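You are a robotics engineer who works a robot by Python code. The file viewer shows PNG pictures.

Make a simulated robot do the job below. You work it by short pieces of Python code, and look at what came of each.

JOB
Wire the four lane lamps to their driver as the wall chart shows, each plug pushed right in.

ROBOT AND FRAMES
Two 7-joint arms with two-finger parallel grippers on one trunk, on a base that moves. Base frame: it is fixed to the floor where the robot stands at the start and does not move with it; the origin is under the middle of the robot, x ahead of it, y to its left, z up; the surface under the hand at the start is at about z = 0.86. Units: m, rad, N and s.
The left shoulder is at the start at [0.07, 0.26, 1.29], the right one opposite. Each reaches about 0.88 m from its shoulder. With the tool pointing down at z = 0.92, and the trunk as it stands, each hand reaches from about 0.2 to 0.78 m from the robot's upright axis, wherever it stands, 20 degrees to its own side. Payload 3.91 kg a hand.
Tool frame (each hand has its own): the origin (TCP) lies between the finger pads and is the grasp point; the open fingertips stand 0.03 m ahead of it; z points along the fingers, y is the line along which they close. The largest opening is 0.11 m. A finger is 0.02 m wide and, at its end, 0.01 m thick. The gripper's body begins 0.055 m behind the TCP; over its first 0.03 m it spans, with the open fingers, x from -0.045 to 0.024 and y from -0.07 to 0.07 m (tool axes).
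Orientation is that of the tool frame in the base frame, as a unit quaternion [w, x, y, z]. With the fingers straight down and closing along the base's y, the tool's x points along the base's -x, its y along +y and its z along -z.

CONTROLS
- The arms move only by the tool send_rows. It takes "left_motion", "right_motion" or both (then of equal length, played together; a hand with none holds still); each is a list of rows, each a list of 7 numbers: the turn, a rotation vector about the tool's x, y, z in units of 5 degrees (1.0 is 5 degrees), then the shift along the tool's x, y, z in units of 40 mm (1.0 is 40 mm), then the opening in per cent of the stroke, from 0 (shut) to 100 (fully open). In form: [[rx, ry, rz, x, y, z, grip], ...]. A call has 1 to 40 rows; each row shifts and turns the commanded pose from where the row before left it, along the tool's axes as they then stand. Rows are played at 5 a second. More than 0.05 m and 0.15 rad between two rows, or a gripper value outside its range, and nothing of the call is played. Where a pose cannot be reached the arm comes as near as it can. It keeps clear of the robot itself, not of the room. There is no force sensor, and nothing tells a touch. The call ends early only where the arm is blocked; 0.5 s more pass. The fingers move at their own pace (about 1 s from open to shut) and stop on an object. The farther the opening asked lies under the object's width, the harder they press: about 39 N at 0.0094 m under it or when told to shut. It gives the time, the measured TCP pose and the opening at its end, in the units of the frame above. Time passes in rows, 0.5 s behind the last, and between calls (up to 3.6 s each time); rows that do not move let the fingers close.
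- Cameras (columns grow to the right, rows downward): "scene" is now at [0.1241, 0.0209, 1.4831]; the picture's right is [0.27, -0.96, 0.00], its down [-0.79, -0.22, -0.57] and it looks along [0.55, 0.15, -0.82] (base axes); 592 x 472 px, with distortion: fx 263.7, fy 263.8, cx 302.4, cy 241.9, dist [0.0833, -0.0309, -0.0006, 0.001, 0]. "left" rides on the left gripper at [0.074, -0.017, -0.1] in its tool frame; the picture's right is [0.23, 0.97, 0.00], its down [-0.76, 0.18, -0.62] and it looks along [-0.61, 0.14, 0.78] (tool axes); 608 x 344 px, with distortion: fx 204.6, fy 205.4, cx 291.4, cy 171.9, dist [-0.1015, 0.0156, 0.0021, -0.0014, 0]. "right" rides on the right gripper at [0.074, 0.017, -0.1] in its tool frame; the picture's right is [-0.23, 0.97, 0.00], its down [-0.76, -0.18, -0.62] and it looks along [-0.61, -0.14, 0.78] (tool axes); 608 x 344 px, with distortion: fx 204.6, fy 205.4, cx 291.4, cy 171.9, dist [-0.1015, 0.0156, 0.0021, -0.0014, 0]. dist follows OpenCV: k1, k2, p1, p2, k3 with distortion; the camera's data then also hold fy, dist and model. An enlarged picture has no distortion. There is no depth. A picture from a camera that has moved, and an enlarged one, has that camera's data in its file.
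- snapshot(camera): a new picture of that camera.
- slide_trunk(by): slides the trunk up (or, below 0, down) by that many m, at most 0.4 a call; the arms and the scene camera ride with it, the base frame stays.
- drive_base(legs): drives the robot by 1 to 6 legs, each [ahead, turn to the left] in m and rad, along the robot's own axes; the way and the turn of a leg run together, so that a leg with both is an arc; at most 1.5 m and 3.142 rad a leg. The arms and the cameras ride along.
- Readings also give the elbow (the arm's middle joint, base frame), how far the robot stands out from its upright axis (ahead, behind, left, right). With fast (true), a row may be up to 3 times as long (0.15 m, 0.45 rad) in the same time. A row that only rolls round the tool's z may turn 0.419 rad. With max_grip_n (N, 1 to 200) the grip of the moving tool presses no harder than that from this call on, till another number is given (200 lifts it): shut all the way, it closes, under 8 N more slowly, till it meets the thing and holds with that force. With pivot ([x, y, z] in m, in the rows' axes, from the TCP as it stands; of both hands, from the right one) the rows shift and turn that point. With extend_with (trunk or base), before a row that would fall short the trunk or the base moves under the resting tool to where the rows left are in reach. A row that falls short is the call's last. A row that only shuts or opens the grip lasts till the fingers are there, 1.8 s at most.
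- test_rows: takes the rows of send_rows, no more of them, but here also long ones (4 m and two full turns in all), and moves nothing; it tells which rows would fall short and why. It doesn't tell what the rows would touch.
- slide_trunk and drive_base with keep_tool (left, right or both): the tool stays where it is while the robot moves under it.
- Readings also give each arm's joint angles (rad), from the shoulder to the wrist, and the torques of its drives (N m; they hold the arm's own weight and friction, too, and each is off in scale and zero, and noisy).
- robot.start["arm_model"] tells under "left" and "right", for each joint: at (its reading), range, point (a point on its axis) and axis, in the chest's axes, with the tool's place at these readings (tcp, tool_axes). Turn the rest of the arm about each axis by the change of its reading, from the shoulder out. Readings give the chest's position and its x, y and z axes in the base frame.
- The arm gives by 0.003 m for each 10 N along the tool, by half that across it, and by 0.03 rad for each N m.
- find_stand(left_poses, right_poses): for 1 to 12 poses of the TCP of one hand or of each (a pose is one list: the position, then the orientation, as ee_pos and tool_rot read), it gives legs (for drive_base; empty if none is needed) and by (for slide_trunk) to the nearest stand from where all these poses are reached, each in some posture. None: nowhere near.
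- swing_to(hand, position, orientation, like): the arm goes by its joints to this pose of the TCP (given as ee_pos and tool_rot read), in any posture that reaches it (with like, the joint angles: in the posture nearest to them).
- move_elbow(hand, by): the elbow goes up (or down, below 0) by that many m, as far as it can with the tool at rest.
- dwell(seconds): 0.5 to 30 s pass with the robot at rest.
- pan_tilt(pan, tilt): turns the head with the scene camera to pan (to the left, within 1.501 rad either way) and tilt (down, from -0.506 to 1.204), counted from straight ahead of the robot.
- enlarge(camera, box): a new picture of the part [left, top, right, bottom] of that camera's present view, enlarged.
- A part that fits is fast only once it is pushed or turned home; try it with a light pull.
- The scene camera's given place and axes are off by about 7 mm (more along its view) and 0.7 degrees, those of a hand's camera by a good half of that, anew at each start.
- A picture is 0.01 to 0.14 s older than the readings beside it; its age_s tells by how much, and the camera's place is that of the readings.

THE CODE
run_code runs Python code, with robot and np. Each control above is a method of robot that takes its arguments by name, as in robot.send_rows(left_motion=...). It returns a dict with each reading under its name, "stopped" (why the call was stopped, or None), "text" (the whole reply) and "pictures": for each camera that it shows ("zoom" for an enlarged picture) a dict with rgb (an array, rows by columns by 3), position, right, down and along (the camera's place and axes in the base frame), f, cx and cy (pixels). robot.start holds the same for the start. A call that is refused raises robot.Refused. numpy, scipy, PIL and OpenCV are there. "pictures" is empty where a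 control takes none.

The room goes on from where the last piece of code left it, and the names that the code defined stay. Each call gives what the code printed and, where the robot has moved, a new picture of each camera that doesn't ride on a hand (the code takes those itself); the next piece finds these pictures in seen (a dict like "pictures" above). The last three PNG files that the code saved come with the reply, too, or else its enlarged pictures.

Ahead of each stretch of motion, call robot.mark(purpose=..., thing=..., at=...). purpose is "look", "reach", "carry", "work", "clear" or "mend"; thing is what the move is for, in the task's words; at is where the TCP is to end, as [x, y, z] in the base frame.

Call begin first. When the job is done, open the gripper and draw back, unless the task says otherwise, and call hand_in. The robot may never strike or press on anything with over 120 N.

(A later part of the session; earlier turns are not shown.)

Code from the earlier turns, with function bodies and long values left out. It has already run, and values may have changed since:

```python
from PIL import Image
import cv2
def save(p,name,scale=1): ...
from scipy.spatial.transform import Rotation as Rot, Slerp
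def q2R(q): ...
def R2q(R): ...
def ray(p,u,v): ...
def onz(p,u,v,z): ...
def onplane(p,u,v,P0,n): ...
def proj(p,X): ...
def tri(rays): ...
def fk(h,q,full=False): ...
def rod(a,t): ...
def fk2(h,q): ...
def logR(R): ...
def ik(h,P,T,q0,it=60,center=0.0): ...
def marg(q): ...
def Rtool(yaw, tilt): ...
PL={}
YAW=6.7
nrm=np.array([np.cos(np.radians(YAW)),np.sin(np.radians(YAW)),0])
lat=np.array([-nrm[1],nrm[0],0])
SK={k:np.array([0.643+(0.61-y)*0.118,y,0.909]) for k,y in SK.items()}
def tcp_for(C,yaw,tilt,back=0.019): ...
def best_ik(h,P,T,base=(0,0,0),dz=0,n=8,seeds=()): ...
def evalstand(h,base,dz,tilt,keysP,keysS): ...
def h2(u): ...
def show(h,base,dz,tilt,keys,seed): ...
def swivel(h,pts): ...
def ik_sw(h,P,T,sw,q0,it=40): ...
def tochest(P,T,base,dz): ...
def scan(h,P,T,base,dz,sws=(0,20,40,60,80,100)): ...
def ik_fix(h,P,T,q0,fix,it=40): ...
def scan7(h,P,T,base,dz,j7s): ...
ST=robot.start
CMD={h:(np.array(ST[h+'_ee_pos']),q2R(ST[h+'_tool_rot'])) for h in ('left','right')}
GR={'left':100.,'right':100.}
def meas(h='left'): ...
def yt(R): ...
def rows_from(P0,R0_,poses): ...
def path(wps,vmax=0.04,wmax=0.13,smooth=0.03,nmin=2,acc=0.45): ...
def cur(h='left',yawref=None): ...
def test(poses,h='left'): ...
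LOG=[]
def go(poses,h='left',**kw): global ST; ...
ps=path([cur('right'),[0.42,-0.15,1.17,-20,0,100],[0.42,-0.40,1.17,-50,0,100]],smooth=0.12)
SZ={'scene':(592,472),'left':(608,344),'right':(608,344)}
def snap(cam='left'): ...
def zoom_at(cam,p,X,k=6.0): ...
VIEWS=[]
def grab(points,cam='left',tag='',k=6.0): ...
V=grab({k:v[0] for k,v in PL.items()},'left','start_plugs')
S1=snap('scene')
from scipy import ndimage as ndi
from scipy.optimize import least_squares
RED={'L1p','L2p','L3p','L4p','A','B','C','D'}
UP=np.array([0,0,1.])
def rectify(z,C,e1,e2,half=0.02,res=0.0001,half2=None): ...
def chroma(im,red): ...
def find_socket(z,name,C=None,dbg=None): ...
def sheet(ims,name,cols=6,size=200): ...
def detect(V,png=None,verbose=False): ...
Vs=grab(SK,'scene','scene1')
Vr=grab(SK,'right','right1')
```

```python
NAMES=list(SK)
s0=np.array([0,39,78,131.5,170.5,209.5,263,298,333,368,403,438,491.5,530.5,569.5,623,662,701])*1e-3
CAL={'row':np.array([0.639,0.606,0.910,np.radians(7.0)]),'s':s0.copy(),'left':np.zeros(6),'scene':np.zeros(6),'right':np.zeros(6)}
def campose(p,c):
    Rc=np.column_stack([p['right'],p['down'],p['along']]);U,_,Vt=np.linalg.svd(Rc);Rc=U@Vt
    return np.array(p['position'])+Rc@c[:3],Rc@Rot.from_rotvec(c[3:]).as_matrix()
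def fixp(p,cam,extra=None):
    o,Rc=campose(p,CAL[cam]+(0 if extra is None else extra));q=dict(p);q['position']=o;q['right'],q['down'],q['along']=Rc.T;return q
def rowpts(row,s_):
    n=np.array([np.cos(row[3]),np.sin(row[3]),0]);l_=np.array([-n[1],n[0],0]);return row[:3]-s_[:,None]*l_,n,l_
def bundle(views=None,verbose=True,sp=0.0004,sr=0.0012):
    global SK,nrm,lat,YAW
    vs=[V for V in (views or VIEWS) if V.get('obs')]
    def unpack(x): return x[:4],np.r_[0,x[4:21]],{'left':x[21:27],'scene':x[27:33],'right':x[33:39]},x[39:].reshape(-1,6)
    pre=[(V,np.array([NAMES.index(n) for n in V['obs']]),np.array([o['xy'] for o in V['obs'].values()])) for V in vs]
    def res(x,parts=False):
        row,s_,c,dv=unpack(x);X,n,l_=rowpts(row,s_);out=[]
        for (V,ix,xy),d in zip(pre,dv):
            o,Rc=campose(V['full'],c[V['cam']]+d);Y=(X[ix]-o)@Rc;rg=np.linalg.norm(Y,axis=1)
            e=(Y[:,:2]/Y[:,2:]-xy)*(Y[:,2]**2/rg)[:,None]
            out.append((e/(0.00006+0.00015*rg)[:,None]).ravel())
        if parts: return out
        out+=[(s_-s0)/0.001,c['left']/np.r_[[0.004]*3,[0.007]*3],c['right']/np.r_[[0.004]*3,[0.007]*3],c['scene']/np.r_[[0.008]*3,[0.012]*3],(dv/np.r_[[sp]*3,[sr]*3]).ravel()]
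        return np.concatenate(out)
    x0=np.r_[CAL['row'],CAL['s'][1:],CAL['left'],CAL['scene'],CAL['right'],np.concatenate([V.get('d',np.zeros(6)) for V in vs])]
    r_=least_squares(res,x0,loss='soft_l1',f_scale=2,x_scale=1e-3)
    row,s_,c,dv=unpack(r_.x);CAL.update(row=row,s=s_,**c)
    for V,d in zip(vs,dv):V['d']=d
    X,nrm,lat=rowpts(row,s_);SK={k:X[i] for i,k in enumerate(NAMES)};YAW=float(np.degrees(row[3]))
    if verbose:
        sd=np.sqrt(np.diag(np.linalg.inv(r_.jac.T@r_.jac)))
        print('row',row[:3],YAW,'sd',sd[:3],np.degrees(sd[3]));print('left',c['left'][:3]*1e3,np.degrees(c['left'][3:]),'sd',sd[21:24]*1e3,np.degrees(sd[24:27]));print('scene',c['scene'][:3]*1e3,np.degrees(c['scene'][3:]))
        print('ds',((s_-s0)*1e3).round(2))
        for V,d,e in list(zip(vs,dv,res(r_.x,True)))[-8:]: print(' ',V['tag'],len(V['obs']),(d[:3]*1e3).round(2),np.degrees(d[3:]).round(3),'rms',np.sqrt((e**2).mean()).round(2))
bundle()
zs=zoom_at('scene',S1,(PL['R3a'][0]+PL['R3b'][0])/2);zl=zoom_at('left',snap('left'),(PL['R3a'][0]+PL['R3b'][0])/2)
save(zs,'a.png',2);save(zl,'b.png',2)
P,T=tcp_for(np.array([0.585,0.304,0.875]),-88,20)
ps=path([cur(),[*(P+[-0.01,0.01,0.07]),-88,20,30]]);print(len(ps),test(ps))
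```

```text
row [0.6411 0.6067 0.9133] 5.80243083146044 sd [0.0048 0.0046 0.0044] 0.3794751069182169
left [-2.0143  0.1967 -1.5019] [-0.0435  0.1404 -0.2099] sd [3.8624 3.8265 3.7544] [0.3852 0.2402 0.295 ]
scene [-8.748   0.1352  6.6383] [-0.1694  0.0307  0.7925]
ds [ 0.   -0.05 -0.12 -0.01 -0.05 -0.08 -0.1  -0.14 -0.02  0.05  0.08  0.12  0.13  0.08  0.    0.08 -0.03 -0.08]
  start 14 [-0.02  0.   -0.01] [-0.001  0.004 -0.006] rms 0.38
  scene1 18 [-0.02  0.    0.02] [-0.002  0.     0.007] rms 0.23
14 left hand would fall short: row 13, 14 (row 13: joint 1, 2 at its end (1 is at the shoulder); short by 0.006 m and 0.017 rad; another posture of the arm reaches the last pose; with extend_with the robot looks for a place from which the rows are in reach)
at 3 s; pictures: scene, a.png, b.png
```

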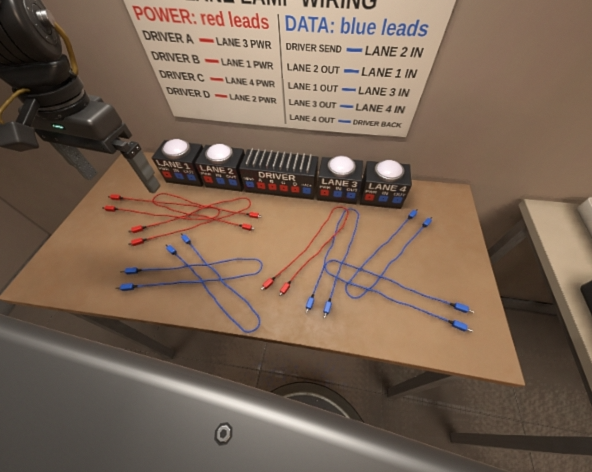

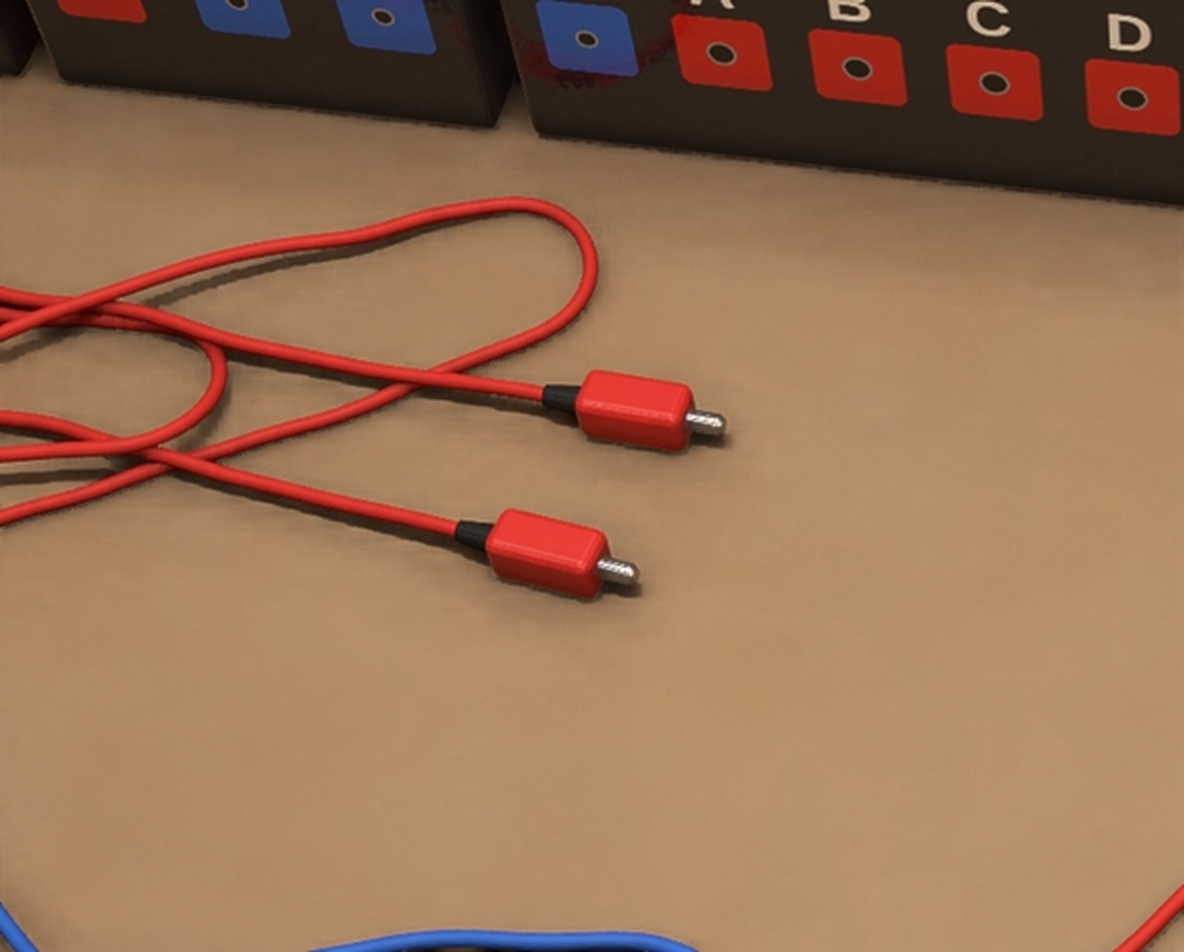

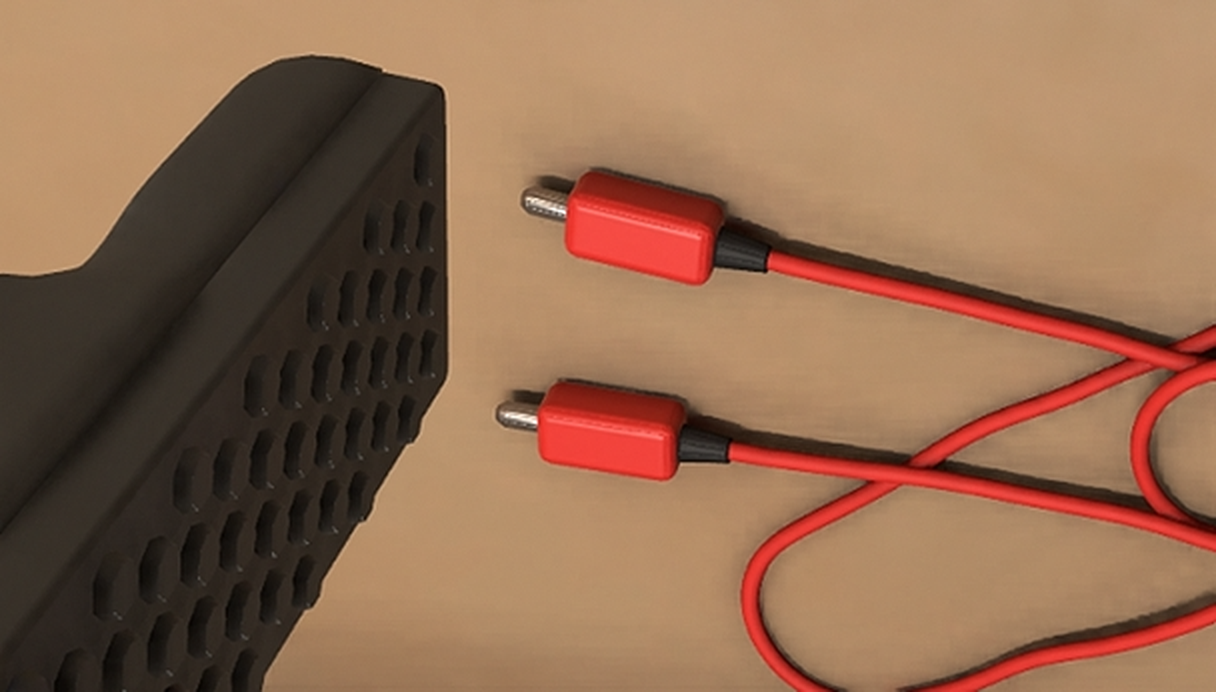

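```python
ang=np.radians(np.arange(0,360,7.5));DIRS=np.stack([np.cos(ang),np.sin(ang)],1)
CORN=np.array([[i,j,k] for i in(-1,1) for j in(-1,1) for k in(-1,1)],float)
DIM={'R':np.array([0.032,0.016,0.016,0.003]),'B':np.array([0.032,0.016,0.016,0.003])}
def Rplug(yaw,pitch=0,roll=0): return Rot.from_euler('ZYX',[yaw,-pitch,roll],degrees=True).as_matrix()
def support(z,C,Rp,dim):
    X=C+(CORN*(dim[:3]/2-dim[3]))@Rp.T
    Rc=np.column_stack([z['right'],z['down'],z['along']]);Y=(X-z['position'])@Rc
    xy=Y[:,:2]/Y[:,2:];d=xy@DIRS.T
    d=d+dim[3]*np.sqrt(1+d**2)/Y[:,2:]
    return d.max(0),Y[:,2].mean()
def body_mask(z,C,red,thr=None):
    im=z['rgb'];c=cv2.GaussianBlur(chroma(im,red),(0,0),0.6)
    dist=(C-z['position'])@z['along'];ppm=z['f']/dist*1e-3
    m=c>(thr or (0.27 if red else 0.06))
    k=int(5.5*ppm)|1;ker=cv2.getStructuringElement(cv2.MORPH_ELLIPSE,(k,k))
    m2=cv2.morphologyEx(m.astype(np.uint8),cv2.MORPH_CLOSE,np.ones((3,3),np.uint8))
    o=cv2.morphologyEx(ndi.binary_fill_holes(m2).astype(np.uint8) if False else m2,cv2.MORPH_OPEN,ker)
    lab,n=ndi.label(o)
    if n==0:return None
    uv=proj(z,C);cs=np.array(ndi.center_of_mass(o,lab,range(1,n+1)))[:,::-1];ar=ndi.sum(o,lab,range(1,n+1))
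    dd=np.linalg.norm(cs-uv,axis=1)+1e4*(ar<80*ppm**2);i=np.argmin(dd)+1
    return ndi.binary_dilation(lab==i,iterations=max(1,int(0.4*ppm)))&(m2>0)
def mask_support(z,m):
    yy,xx=np.nonzero(m);xy=np.stack([(xx-z['cx'])/z['f'],(yy-z['cy'])/z['f']],1)
    return (xy@DIRS.T).max(0)+0.3/z['f']
def draw_plug(im,z,C,Rp,dim,col=(0,255,0),pin=None):
    sup,_=support(z,C,Rp,dim);pts=[]
    for i in range(len(DIRS)):
        j=(i+1)%len(DIRS);p=np.linalg.solve(DIRS[[i,j]],sup[[i,j]]);pts.append([p[0]*z['f']+z['cx'],p[1]*z['f']+z['cy']])
    cv2.polylines(im,[(np.array(pts)*16).astype(np.int32)],True,col,1,cv2.LINE_AA,4)
    if pin:
        a=proj(z,C+Rp[:,0]*dim[0]/2);b=proj(z,C+Rp[:,0]*(dim[0]/2+pin));cv2.line(im,tuple((a*16).astype(int).tolist()),tuple((b*16).astype(int).tolist()),(255,255,0),1,cv2.LINE_AA,4)
def crop(im,z,C,mm=32):
    uv=proj(z,C);r_=int(z['f']/((C-z['position'])@z['along'])*mm*1e-3)
    M=np.array([[150/r_,0,150-uv[0]*150/r_],[0,150/r_,150-uv[1]*150/r_]]);return cv2.warpAffine(im,M,(300,300),flags=cv2.INTER_CUBIC)
Vp=grab({k:v[0] for k,v in PL.items()},'scene','scene_plugs')
Lp=VIEWS[1];items=[]
for k in PL:
    for V,cam in((Vp,'scene'),(Lp,'left')):
        if k in V['z']:
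            if cam=='left' and k in('B3a','B3b','B5a','B5b'):continue
            z=fixp(V['z'][k],cam);m=body_mask(z,PL[k][0],k[0]=='R')
            if m is not None: items.append((k,z,mask_support(z,m)))
keys=list(PL)
def res(x):
    out=[]
    for k,z,sp in items:
        i=keys.index(k);p=x[9+3*i:12+3*i];dim=x[1:5] if k[0]=='R' else x[5:9]
        s_,d=support(z,np.array([p[0],p[1],x[0]+dim[2]/2]),Rplug(p[2]*1e3),dim);out.append((s_-sp)*d*1e3)
    return np.concatenate(out)
x0=np.r_[0.868,DIM['R'],DIM['B'],np.concatenate([[PL[k][0][0],PL[k][0][1],PL[k][1]*1e-3] for k in keys])]
r_=least_squares(res,x0,loss='soft_l1',f_scale=0.3,x_scale=1e-3);x=r_.x
print('table',x[0],'red',x[1:5]*1e3,'blue',x[5:9]*1e3,np.sqrt((r_.fun**2).mean()))
ZT=x[0];DIM={'R':x[1:5].copy(),'B':x[5:9].copy()};ims=[]
for i,k in enumerate(keys):
    p=x[9+3*i:12+3*i];PL[k]=(np.array([p[0],p[1],ZT+DIM[k[0]][2]/2]),p[2]*1e3);print(k,PL[k])
for k,z,sp in items[:24]:
    im=z['rgb'].astype(np.uint8).copy();draw_plug(im,z,PL[k][0],Rplug(PL[k][1]),DIM[k[0]],pin=0.012 if k[0]=='R' else 0.016);ims.append(crop(im,z,PL[k][0],40))
sheet(ims,'a.png',6,220)
```

```text
table 0.873868397227002 red [26.921  13.461  13.2725  2.8158] blue [27.305  13.8967 14.4243  4.3728] 0.6304136554009482
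R1a (array([0.539 , 0.7317, 0.8805]), np.float64(98.64943402002896))
R1b (array([0.4962, 0.7179, 0.8805]), np.float64(99.0731545061363))
R2a (array([0.449 , 0.5992, 0.8805]), np.float64(128.48825339445887))
R2b (array([0.4119, 0.5734, 0.8805]), np.float64(126.94804333888828))
R3a (array([0.5804, 0.304 , 0.8805]), np.float64(-87.78290110293342))
R3b (array([0.5338, 0.3083, 0.8805]), np.float64(-92.31015849667094))
R4a (array([0.3815, 0.1913, 0.8805]), np.float64(151.95797398718724))
R4b (array([0.3794, 0.1465, 0.8805]), np.float64(162.09695617059288))
B1a (array([0.4525, 0.454 , 0.8811]), np.float64(58.16406726662197))
B1b (array([0.4111, 0.4734, 0.8811]), np.float64(64.39059029249756))
B2a (array([0.3303, 0.5345, 0.8811]), np.float64(111.86725284855805))
B2b (array([0.2889, 0.5172, 0.8811]), np.float64(112.59951366791613))
B3a (array([0.3582, 0.0784, 0.8811]), np.float64(175.47551019778152))
B3b (array([0.359 , 0.0365, 0.8811]), np.float64(175.3854658536737))
B4a (array([ 0.6985, -0.1442,  0.8811]), np.float64(-28.378483307705977))
B4b (array([ 0.6776, -0.1839,  0.8811]), np.float64(-27.640192473903237))
B5a (array([ 0.4384, -0.2559,  0.8811]), np.float64(-98.69152083616162))
B5b (array([ 0.3945, -0.2494,  0.8811]), np.float64(-101.847291453819))
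at 3 s; pictures: a.png
```

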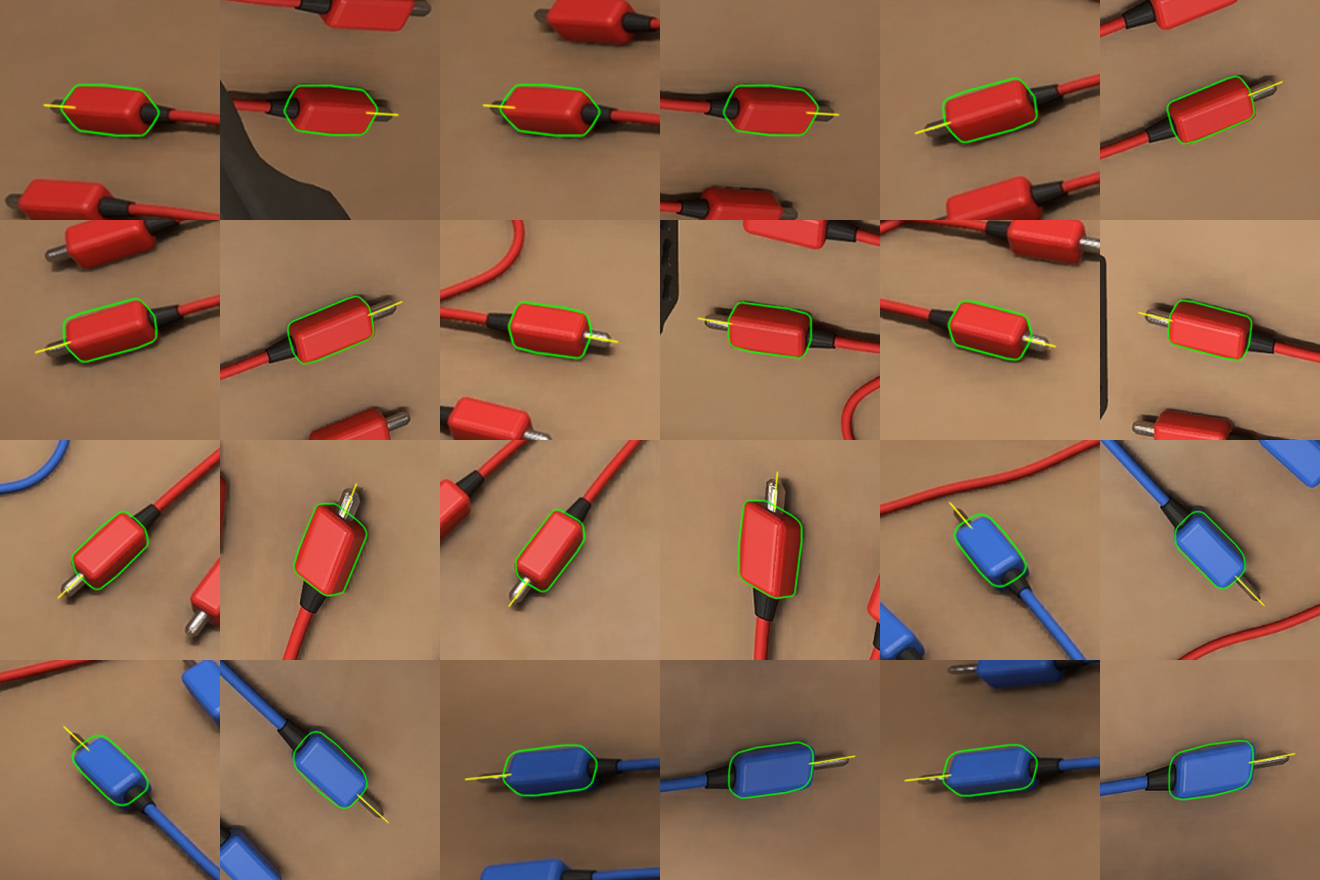

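```python
def chest():
    return np.array(ST['chest position']),np.array(ST['chest axes']).T
def ikw(h,P,T,q0,center=1,it=60):
    c,Rc=chest();q,e,pts=ik(h,Rc.T@(P-c),Rc.T@T,q0,it=it,center=center);return q,e,pts@Rc.T+c
def fkw(h,q):
    c,Rc=chest();P,T,pts,_=fk2(h,q);return Rc@P+c,Rc@T,pts@Rc.T+c
TILT=20
C,yw=PL['R3a'];P,T=tcp_for(C,yw,TILT,0.021);Ph=P-T[:,2]*0.10+np.array([-0.01,0,0])
qh,e,pts=ikw('left',Ph,T,[1.35,0.68,-1.7,1.3,-1.08,0.23,0.56]);print(Ph,qh,e,pts[3])
q0=np.array(ST['left_joint angles'])
for u in np.linspace(0,1,11):
    p,t,pts=fkw('left',q0+(qh-q0)*u);print(p,np.round(yt(t)),pts[3])
for k in ('A','L3p'):
    P2,T2=tcp_for(SK[k]-nrm*0.014,YAW,TILT,0.021);print(k,ikw('left',P2,T2,[1.35,0.68,-1.7,1.3,-1.08,-0.3,2.2])[:2])
```

```text
[0.5688 0.3453 0.9942] [ 1.6999  0.8244 -1.9811  1.4812 -1.0263  0.3774  0.7539] 1.82395608991059e-11 [0.3476 0.5189 1.3136]
[0.3837 0.4147 1.187 ] [ 0.  0. -0.] [0.184  0.5443 1.5152]
[0.3774 0.4672 1.1807] [ 2.  4. -6.] [0.1307 0.5809 1.4846]
[0.3706 0.5025 1.1561] [  2.   8. -13.] [0.0933 0.6093 1.4381]
[0.371  0.5165 1.1177] [ -2.  13. -20.] [0.0766 0.6285 1.3828]
[0.3824 0.5084 1.0736] [-10.  18. -25.] [0.0821 0.6381 1.3269]
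[0.4043 0.4813 1.0322] [-21.  25. -28.] [0.1083 0.638  1.2785]
[0.4331 0.4419 0.9997] [-34.  31. -28.] [0.151  0.6286 1.2447]
[0.4646 0.3993 0.9787] [-48.  35. -24.] [0.2037 0.6109 1.2304]
[0.4968 0.3636 0.9698] [-62.  34. -17.] [0.259  0.5858 1.2379]
[0.5307 0.3437 0.9736] [-75.  29.  -8.] [0.3092 0.5547 1.2666]
[0.5688 0.3453 0.9942] [-88.  20.  -0.] [0.3476 0.5189 1.3136]
A (array([ 1.4696,  0.611 , -1.7758,  1.3874, -1.0674, -0.3006,  2.4135]), np.float64(2.3667627999088315e-10))
L3p (array([ 1.4278,  0.1642, -1.6862,  1.1084, -1.2   , -0.3647,  2.5787]), np.float64(1.7097222107599491e-09))
at 3 s; pictures: none, as the robot has not moved
```

```python
def swing(P,T,like,h='left'):
    global ST
    r_=robot.swing_to(hand=h,position=[float(v) for v in P],orientation=R2q(T),like=[float(v) for v in like]);ST=r_;CMD[h]=(np.array(P),T)
    Pm,Rm=meas(h);print('t',r_['time_s'],r_['stopped'],Pm,((Pm-P)*1e3).round(1),np.degrees(logR(T.T@Rm)).round(2),np.round(r_[h+'_joint angles'],2),r_['chest position']);return r_
robot.mark(purpose='reach',thing='red lead, plug for DRIVER A',at=[float(v) for v in P])
swing(Ph,T,qh)
V=grab(SK,'left','hoverR3a');print(detect(V,None,True));save(V['full'],'l.png',2)
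bundle()
Vh=grab({k:PL[k][0] for k in('R3a','R3b')},'left','hoverR3a_pl',k=4);save(Vh['z']['R3a'],'a.png',2)
```

```text
t 7.7 None [0.5684 0.3454 0.9931] [-0.4  0.1 -1.1] [-0.   -0.12  0.08] [ 1.66  0.83 -1.9   1.47 -1.08  0.35  0.72] [0.0003, -0.0002, 1.2915]
L2o [0.6616 0.405  0.9167] 21.7 5.6 [-0.13 -0.37]
send [0.6667 0.3544 0.916 ] 21.8 5.8 [-0.31 -0.49]
A [0.6701 0.3212 0.9156] 22.3 7.3 [-0.32 -0.4 ]
D [0.6803 0.2206 0.9141] 22.1 7.5 [-0.22 -0.46]
['L2o', 'send', 'A', 'D']
row [0.6488 0.6057 0.9115] 5.210017784317371 sd [0.0022 0.0016 0.0042] 0.32128791708619026
left [-2.7472  4.448   2.4322] [-0.0888 -0.0373  0.244 ] sd [1.1119 3.3771 2.831 ] [0.1231 0.2284 0.2523]
scene [-8.9169 -0.8397 11.358 ] [-0.1273  0.1424  1.2311]
ds [ 0.    0.02  0.06  0.27  0.3   0.31  0.34  0.33  0.4   0.45  0.28  0.4   0.32  0.18  0.02 -0.07 -0.33 -0.54]
  start 14 [-0.05 -0.31  0.27] [ 0.102 -0.011 -0.004] rms 0.4
  scene1 18 [-0.02 -0.    0.02] [-0.001  0.001  0.009] rms 0.26
  hoverR3a 4 [ 0.02  0.36 -0.24] [-0.107  0.01   0.011] rms 0.34
at 8 s; pictures: scene, l.png, a.png
```

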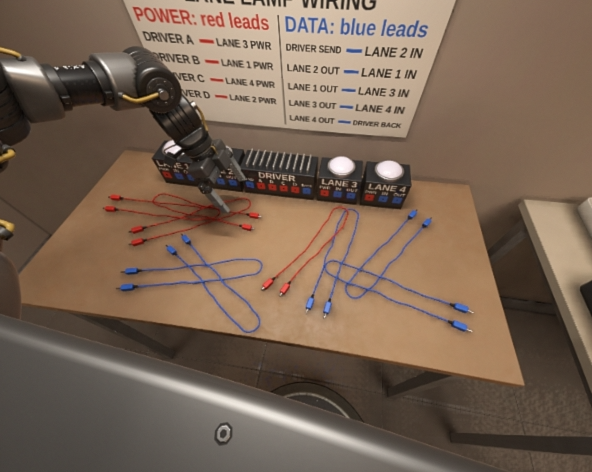

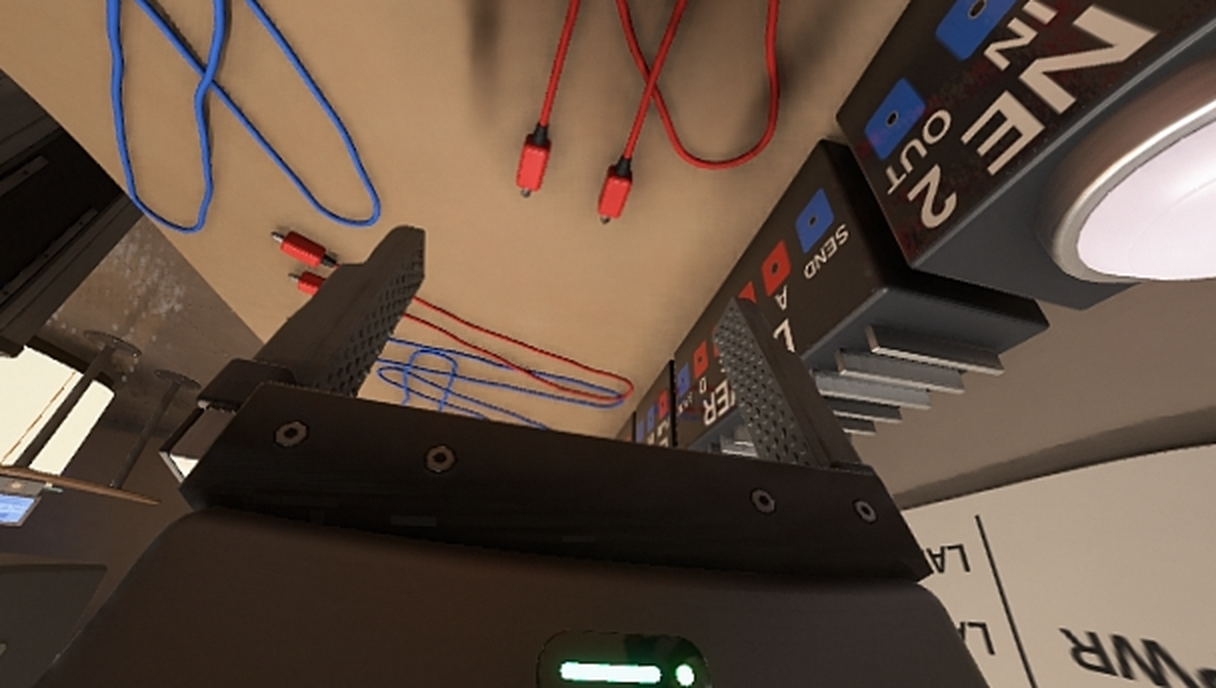

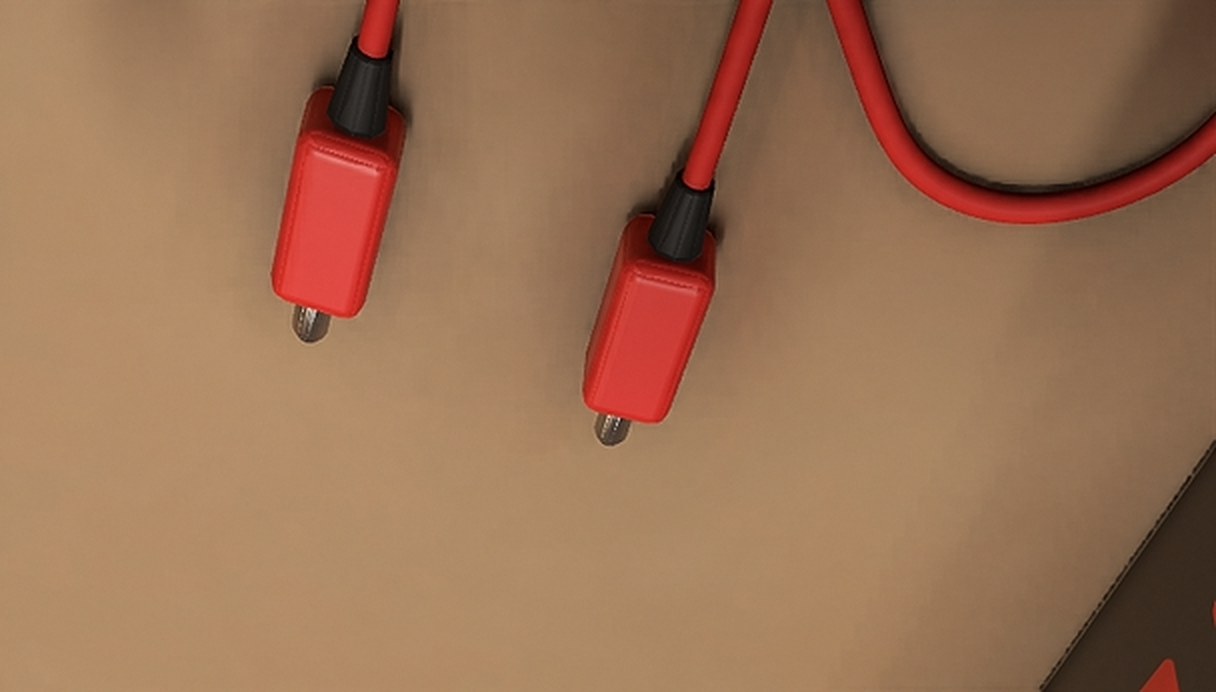

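```python
Pm,Rm=meas();p=snap('left');w=ST['left_opening']/2
FT=[]
def tipviews():
    Pm,Rm=meas();p=snap('left');w=ST['left_opening']/2;out=[]
    for sg in(-1,1):
        z=zoom_at('left',p,Pm+Rm@np.array([0,sg*w,0.022]),6);out.append(dict(z=z,P=Pm,R=Rm,w=w,sg=sg))
    FT.extend(out);return out
tv=tipviews()
for t_,nm in zip(tv,('a.png','b.png')):
    z=fixp(t_['z'],'left');im=cv2.resize(z['rgb'].astype(np.uint8),None,fx=2,fy=2,interpolation=cv2.INTER_CUBIC)
    for x_ in(-0.01,0.01):
        for z_ in(0.03,0.02,0.01):
            uv=proj(z,Pm+Rm@np.array([x_,t_['sg']*w,z_]))*2+0.5;cv2.drawMarker(im,tuple(uv.astype(int).tolist()),(0,255,0),0,10,1)
    Image.fromarray((255*(im/255.)**0.6).astype(np.uint8)).save(nm)
print(w)
```

```text
0.055
at 8 s; pictures: a.png, b.png
```

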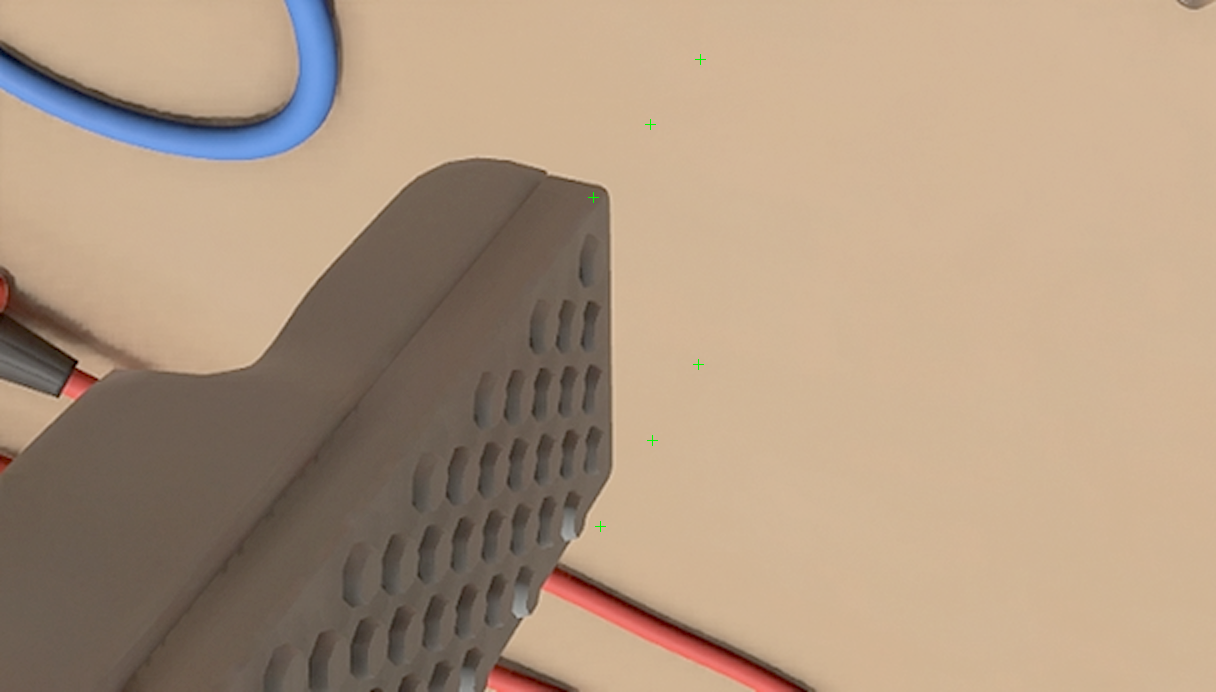

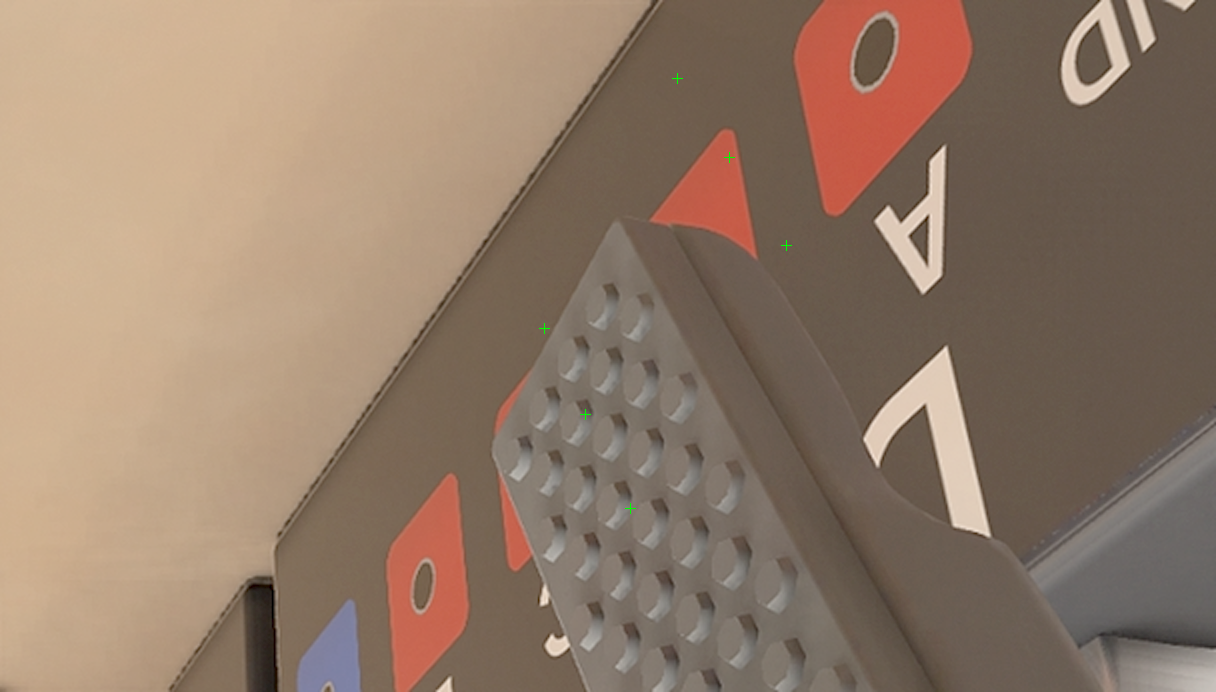

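```python
TIPOBS=[(tv[0],+1,(609,188)),(tv[0],-1,(611,472)),(tv[1],+1,(620,218)),(tv[1],-1,(492,450))]
def tiprays(c):
    out={1:[],-1:[]}
    for t_,sx,uv in TIPOBS:
        z=dict(t_['z']);o,Rc=campose(z,c);z['position']=o;z['right'],z['down'],z['along']=Rc.T
        o,d=ray(z,*h2(uv));o=t_['R'].T@(o-t_['P']);d=t_['R'].T@d
        out[sx].append((o-np.array([0,t_['sg']*t_['w'],0]),d))
    return out
for c in (np.zeros(6),CAL['left']):
    o=tiprays(c);print([tri(o[s_]) for s_ in (1,-1)])
p=snap('left');print(Rm.T@(p['position']-Pm),Rm.T@np.column_stack([p['right'],p['down'],p['along']]))
```

```text
[(array([ 0.0094, -0.0017,  0.0237]), [0.00030798417816156474, 0.0003079841781615736]), (array([-0.0096, -0.0019,  0.0237]), [0.0003615618946797653, 0.0003615618946797803])]
[(array([ 0.0038, -0.0032,  0.0227]), [0.0005518990712293327, 0.0005518990712293318]), (array([-0.0152, -0.0034,  0.0227]), [0.0006070437033209915, 0.0006070437033210021])]
[ 0.0727 -0.018  -0.1026] [[ 0.2264 -0.7627 -0.6059]
 [ 0.974   0.177   0.1413]
 [-0.0006 -0.6222  0.7829]]
at 8 s; pictures: none, as the robot has not moved
```

```python
def RcOf(p):
    Rc=np.column_stack([p['right'],p['down'],p['along']]);U,_,Vt=np.linalg.svd(Rc);return U@Vt
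for V in VIEWS:
    if V['cam']=='left': print(V['tag'],V['R'].T@(V['full']['position']-V['P']),(V['R'].T@RcOf(V['full'])).ravel())
print('cmd',CMD['left'][1].T@(p['position']-CMD['left'][0]),(CMD['left'][1].T@RcOf(p)).ravel())
Pf,Tf,_=fkw('left',ST['left_joint angles']);print('fk',Tf.T@(p['position']-Pf),(Tf.T@RcOf(p)).ravel())
for i in range(2):
    q_=robot.snapshot(camera='left');print(q_['pictures']['left']['position'],q_.get('left_ee_pos'),list(q_.keys()))
ims=[]
for V,cam in((VIEWS[0],'left'),(Vs,'scene')):
    for n in('L1i','L2o','B'):
        z=fixp(V['z'][n],cam,V['d']);im,a,b=rectify(z,SK[n]-UP*0.02,-lat,-UP,0.03);ims.append(im)
        g=im.astype(float).sum(2)[:,200:400].mean(1);d=np.diff(ndi.gaussian_filter1d(g,2));i=np.argmax(d[420:580])+420;print(cam,n,'edge below socket mm',20+b[i]*1e3)
sheet(ims,'a.png',3,400)
```

```text
start [ 0.0734 -0.0159 -0.1015] [ 0.2257 -0.7616 -0.6075  0.9742  0.1767  0.1404  0.0004 -0.6235  0.7818]
start_plugs [ 0.0734 -0.0159 -0.1015] [ 0.2257 -0.7616 -0.6075  0.9742  0.1767  0.1404  0.0004 -0.6235  0.7818]
hoverR3a [ 0.0727 -0.018  -0.1026] [ 0.2264 -0.7626 -0.6059  0.974   0.1769  0.1413 -0.0006 -0.6222  0.7829]
hoverR3a_pl [ 0.0727 -0.018  -0.1026] [ 0.2264 -0.7626 -0.6059  0.974   0.1769  0.1413 -0.0006 -0.6222  0.7829]
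cmd [ 0.0734 -0.0183 -0.1014] [ 0.2251 -0.7615 -0.6078  0.9743  0.1758  0.1406 -0.0002 -0.6238  0.7816]
fk [ 0.0739 -0.0183 -0.1013] [ 0.2272 -0.7617 -0.6067  0.9738  0.1785  0.1405  0.0013 -0.6228  0.7824]
[0.5465 0.4482 1.0644] None ['stopped', 'text', 'taken', 'pictures']
[0.5465 0.4482 1.0644] None ['stopped', 'text', 'taken', 'pictures']
left L1i edge below socket mm 38.299999999999706
left L2o edge below socket mm 37.999999999999716
left B edge below socket mm 38.199999999999704
scene L1i edge below socket mm 37.69999999999972
scene L2o edge below socket mm 37.59999999999971
scene B edge below socket mm 37.49999999999971
at 8 s; pictures: a.png
```

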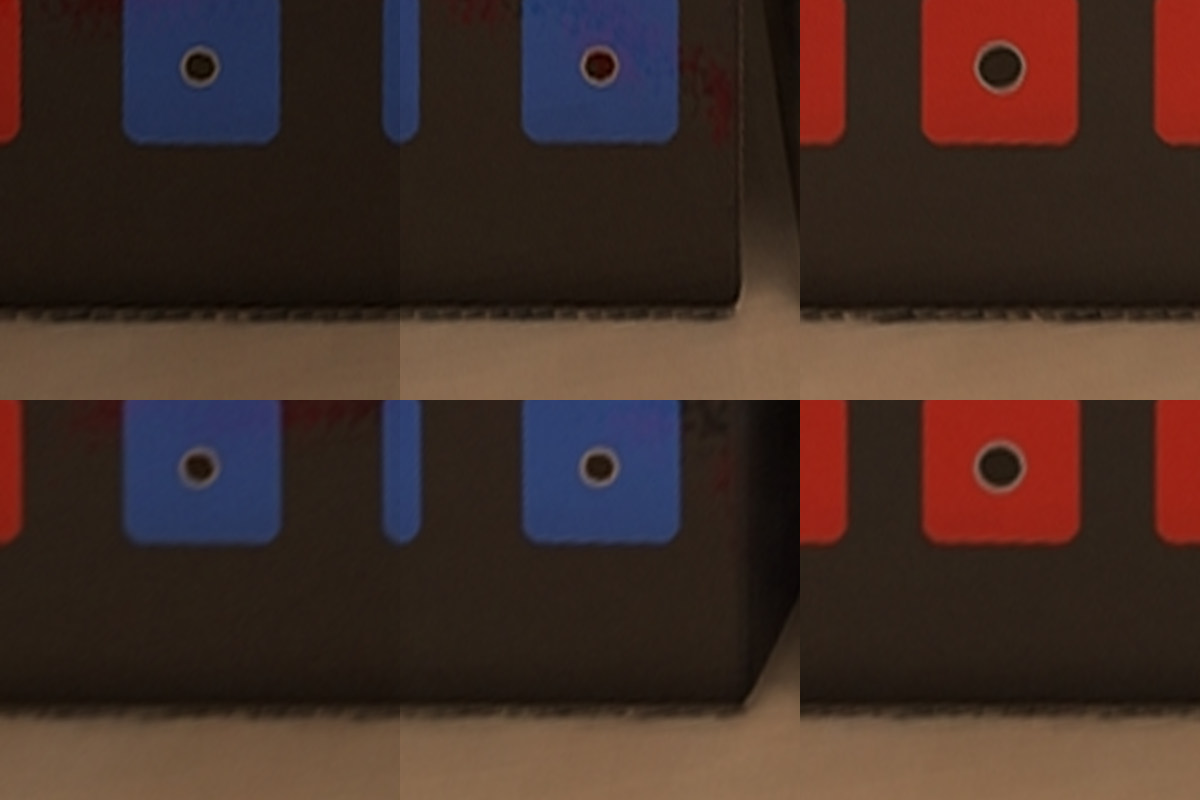

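```python
MP=np.array([0.074,-0.017,-0.1]);MR=RcOf(dict(right=[0.2262,0.9741,0],down=[-0.7619,0.177,-0.6231],along=[-0.6069,0.1409,0.7822]))
def toolest(p,P,R):
    Rc=RcOf(p)@MR.T;Rm_=R@Rot.from_rotvec(0.5*logR(R.T@Rc)).as_matrix()
    return 0.5*(P+np.array(p['position'])-Rm_@MP),Rm_
def setpose(p,P,R):
    p['position']=P+R@MP;p['right'],p['down'],p['along']=(R@MR).T
def norm_view(V):
    if V['cam']!='left' or V.get('normed'):return
    V['raw']={k:V['full'][k] for k in('position','right','down','along')};V['Praw']=V['P']
    V['P'],V['R']=toolest(V['full'],V['P'],V['R'])
    for p in [V['full']]+list(V['z'].values()): setpose(p,V['P'],V['R'])
    V['normed']=True
for V in VIEWS: norm_view(V)
_grab=grab
def grab(*a,**k):
    V=_grab(*a,**k);norm_view(V);V['cmd']=CMD['left'];return V
def normtip(t_):
    t_['P'],t_['R']=np.zeros(3),np.eye(3);setpose(t_['z'],t_['P'],t_['R'])
for t_ in tv: normtip(t_)
def tipfit(c):
    o=tiprays(c);a=tri(o[1])[0];b=tri(o[-1])[0];return a,b
CAL['k']=1.0
def bundle(views=None,verbose=True,sp=0.0007,sr=0.0015):
    global SK,nrm,lat,YAW
    vs=[V for V in (views or VIEWS) if V.get('obs')]
    def unpack(x): return x[:4],s0*(1+x[4]),{'left':x[5:11],'scene':x[11:17]},x[17:].reshape(-1,6)
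    pre=[(V,np.array([NAMES.index(n) for n in V['obs']]),np.array([o['xy'] for o in V['obs'].values()]),RcOf(V['full'])) for V in vs]
    def res(x,parts=False):
        row,s_,c,dv=unpack(x);X,n,l_=rowpts(row,s_);out=[]
        for (V,ix,xy,R0_),d in zip(pre,dv):
            cc=c[V['cam']]+d;o=V['full']['position']+R0_@cc[:3];Rc=R0_@cv2.Rodrigues(cc[3:])[0]
            Y=(X[ix]-o)@Rc;rg=np.linalg.norm(Y,axis=1)
            e=(Y[:,:2]/Y[:,2:]-xy)*(Y[:,2]**2/rg)[:,None]
            out.append((e/(0.00006+0.00015*rg)[:,None]).ravel())
        if parts: return out
        a,b=tipfit(c['left']);m=(a+b)/2
        out+=[[x[4]/0.005,m[0]/0.0005,m[1]/0.0005,(m[2]-0.028)/0.002,(a[2]-b[2])/0.0002,(a[1]-b[1])/0.0002],c['left']/np.r_[[0.003]*3,[0.006]*3],c['scene']/np.r_[[0.008]*3,[0.012]*3],(dv/np.r_[[sp]*3,[sr]*3]).ravel()]
        return np.concatenate(out)
    x0=np.r_[CAL['row'],CAL['k']-1,CAL['left'],CAL['scene'],np.concatenate([V.get('d',np.zeros(6)) for V in vs])]
    r_=least_squares(res,x0,loss='soft_l1',f_scale=2,x_scale=1e-3)
    row,s_,c,dv=unpack(r_.x);CAL.update(row=row,s=s_,k=1+r_.x[4],**c)
    for V,d in zip(vs,dv):V['d']=d
    X,nrm,lat=rowpts(row,s_);SK={k:X[i] for i,k in enumerate(NAMES)};YAW=float(np.degrees(row[3]))
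    if verbose:
        sd=np.sqrt(np.diag(np.linalg.inv(r_.jac.T@r_.jac)))
        print('row',row[:3],round(YAW,3),'k',round(CAL['k'],4),'sd',sd[:3],np.degrees(sd[3]).round(3),sd[4].round(4));print('left',c['left'][:3]*1e3,np.degrees(c['left'][3:]),'sd',sd[5:8]*1e3,np.degrees(sd[8:11]));print('scene',c['scene'][:3]*1e3,np.degrees(c['scene'][3:]),'tips',tipfit(c['left']))
        for V,d,e in list(zip(vs,dv,res(r_.x,True)))[-8:]: print(' ',V['tag'],len(V['obs']),(d[:3]*1e3).round(2),np.degrees(d[3:]).round(3),'rms',np.sqrt((e**2).mean()).round(2))
Vh0=[V for V in VIEWS if V['tag']=='hoverR3a'][0]
dbg=[]
for n,z in Vh0['z'].items(): Vh0['z'][n]=z
def detect(V,png=None,verbose=False):
    V['obs']={};dbg=[]
    for n,z in V['z'].items():
        if n not in SK: continue
        r_=find_socket(fixp(z,V['cam'],V.get('d')),n,dbg=dbg)
        if r_:
            V['obs'][n]=r_
            if verbose: print(n,((r_['X']-SK[n])*1e3).round(2),round(r_['side'],1),round(r_['dia'],1),np.round(r_['off'],2))
    if png and dbg: sheet(dbg,png)
    return list(V['obs'])
bundle();detect(Vh0,'a.png',True);bundle()
```

```text
row [0.6495 0.6125 0.9037] 5.777 k 1.0179 sd [0.0016 0.0013 0.002 ] 0.225 0.0039
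left [ 0.0587 -0.316   1.6557] [-0.2788  0.1451 -0.2149] sd [0.6425 1.1276 1.2295] [0.108  0.1654 0.1816]
scene [-5.2758  1.0587  4.8145] [-0.2091  0.0664  0.8185] tips (array([ 0.0093, -0.0001,  0.0273]), array([-0.0097, -0.0002,  0.0273]))
  start 14 [-0.08 -0.1   0.48] [ 0.022 -0.036  0.007] rms 0.5
  scene1 18 [-0.04  0.01  0.04] [-0.003  0.001  0.011] rms 0.3
  hoverR3a 4 [-0.26  0.36 -0.27] [-0.055  0.027 -0.02 ] rms 0.26
L2o [ 0.   -0.03  0.03] 23.3 6.1 [-0.16 -0.4 ]
send [-0.    0.03 -0.01] 23.3 6.2 [-0.36 -0.51]
A [-0.01  0.05  0.05] 23.9 7.8 [-0.35 -0.42]
D [ 0.01 -0.08 -0.07] 24.0 7.9 [-0.8  -0.48]
L3p [ 0.01 -0.12  0.89] 25.1 6.7 [-2.07  1.16]
row [0.649  0.6128 0.903 ] 5.84 k 1.0182 sd [0.0017 0.0013 0.0019] 0.227 0.0039
left [-0.1972  0.0957  1.8294] [-0.1083  0.2228 -0.2683] sd [0.6447 1.1224 1.2245] [0.0955 0.1658 0.1833]
scene [-4.7901  1.2009  5.1794] [-0.2232  0.0295  0.7684] tips (array([ 0.0093, -0.0002,  0.0274]), array([-0.0097, -0.0002,  0.0274]))
  start 14 [-0.06  0.14  0.45] [-0.011 -0.057  0.022] rms 0.51
  scene1 18 [-0.04  0.01  0.04] [-0.003  0.     0.01 ] rms 0.3
  hoverR3a 5 [-0.43  0.2  -0.16] [-0.01   0.048 -0.039] rms 1.23
at 8 s; pictures: a.png
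```

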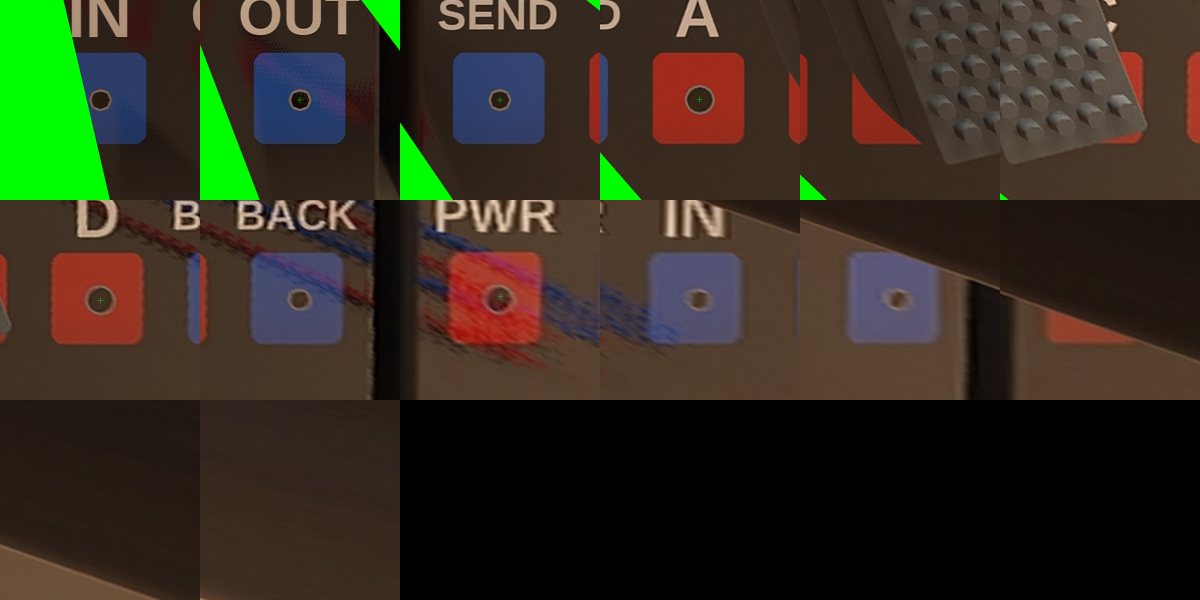

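```python
s0=np.cumsum([0,40,40,55,40,40,55,36,36,36,36,36,55,40,40,55,40,40])*1e-3;CAL['k']=1
del Vh0['obs']['L3p']
bundle()
for k_,v_ in (('d',Vh0['d']),): Vh['d']=v_
Lp['d']=VIEWS[0]['d'];Vp['d']=Vs['d']
items=[];keys=['R3a','R3b']
for k in keys:
    for V,cam,wt in((Vp,'scene',0.3),(Lp,'left',0.6),(Vh,'left',1)):
        z=fixp(V['z'][k],cam,V['d']);C=PL[k][0]+[0.008,0,-0.012];m=body_mask(z,C,True);items.append((k,z,mask_support(z,m),wt))
def res(x):
    out=[]
    for k,z,sp,wt in items:
        i=keys.index(k);p=x[5+3*i:8+3*i];dim=x[1:5]
        s_,d=support(z,np.array([p[0],p[1],x[0]]),Rplug(p[2]*1e3),dim);out.append((s_-sp)*d*1e3*wt)
    return np.concatenate(out)
x0=np.r_[0.868,DIM['R'],np.concatenate([[PL[k][0][0]+.008,PL[k][0][1],PL[k][1]*1e-3] for k in keys])]
r_=least_squares(res,x0,loss='soft_l1',f_scale=0.15,x_scale=1e-3);x=r_.x
print('plug z',x[0],'below socket',CAL['row'][2]-x[0],'red',x[1:5]*1e3,np.sqrt((r_.fun**2).mean()))
ims=[];DIM['R']=x[1:5].copy()
for i,k in enumerate(keys):
    p=x[5+3*i:8+3*i];PL[k]=(np.array([p[0],p[1],x[0]]),p[2]*1e3);print(k,PL[k])
for k,z,sp,wt in items:
    im=z['rgb'].astype(np.uint8).copy();draw_plug(im,z,PL[k][0],Rplug(PL[k][1]),DIM[k[0]],pin=0.010);ims.append(crop(im,z,PL[k][0],28))
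sheet(ims,'a.png',3,400)
```

```text
row [0.6514 0.6136 0.9017] 5.706 k 0.9979 sd [0.0015 0.0012 0.0019] 0.221 0.003
left [ 0.488  -0.4428  1.4853] [-0.2748  0.0797 -0.174 ] sd [0.6266 1.1223 1.225 ] [0.1063 0.1637 0.1795]
scene [-3.5083  2.0777  1.2615] [-0.2292  0.0938  0.8765] tips (array([0.0096, 0.0001, 0.0273]), array([-0.0094,  0.    ,  0.0272]))
  start 14 [ 0.03 -0.09 -0.14] [ 0.014 -0.043  0.023] rms 0.46
  scene1 18 [-0.03  0.02  0.01] [-0.004  0.001  0.012] rms 0.21
  hoverR3a 4 [0.17 0.01 0.06] [-0.032  0.052 -0.029] rms 0.19
plug z 0.8707962067024042 below socket 0.03092690715428914 red [27.6084 14.3313  9.6153  3.3751] 0.506925491213298
R3a (array([0.5881, 0.3032, 0.8708]), np.float64(-86.81136912498027))
R3b (array([0.5406, 0.3077, 0.8708]), np.float64(-93.04419373280263))
at 8 s; pictures: a.png
```

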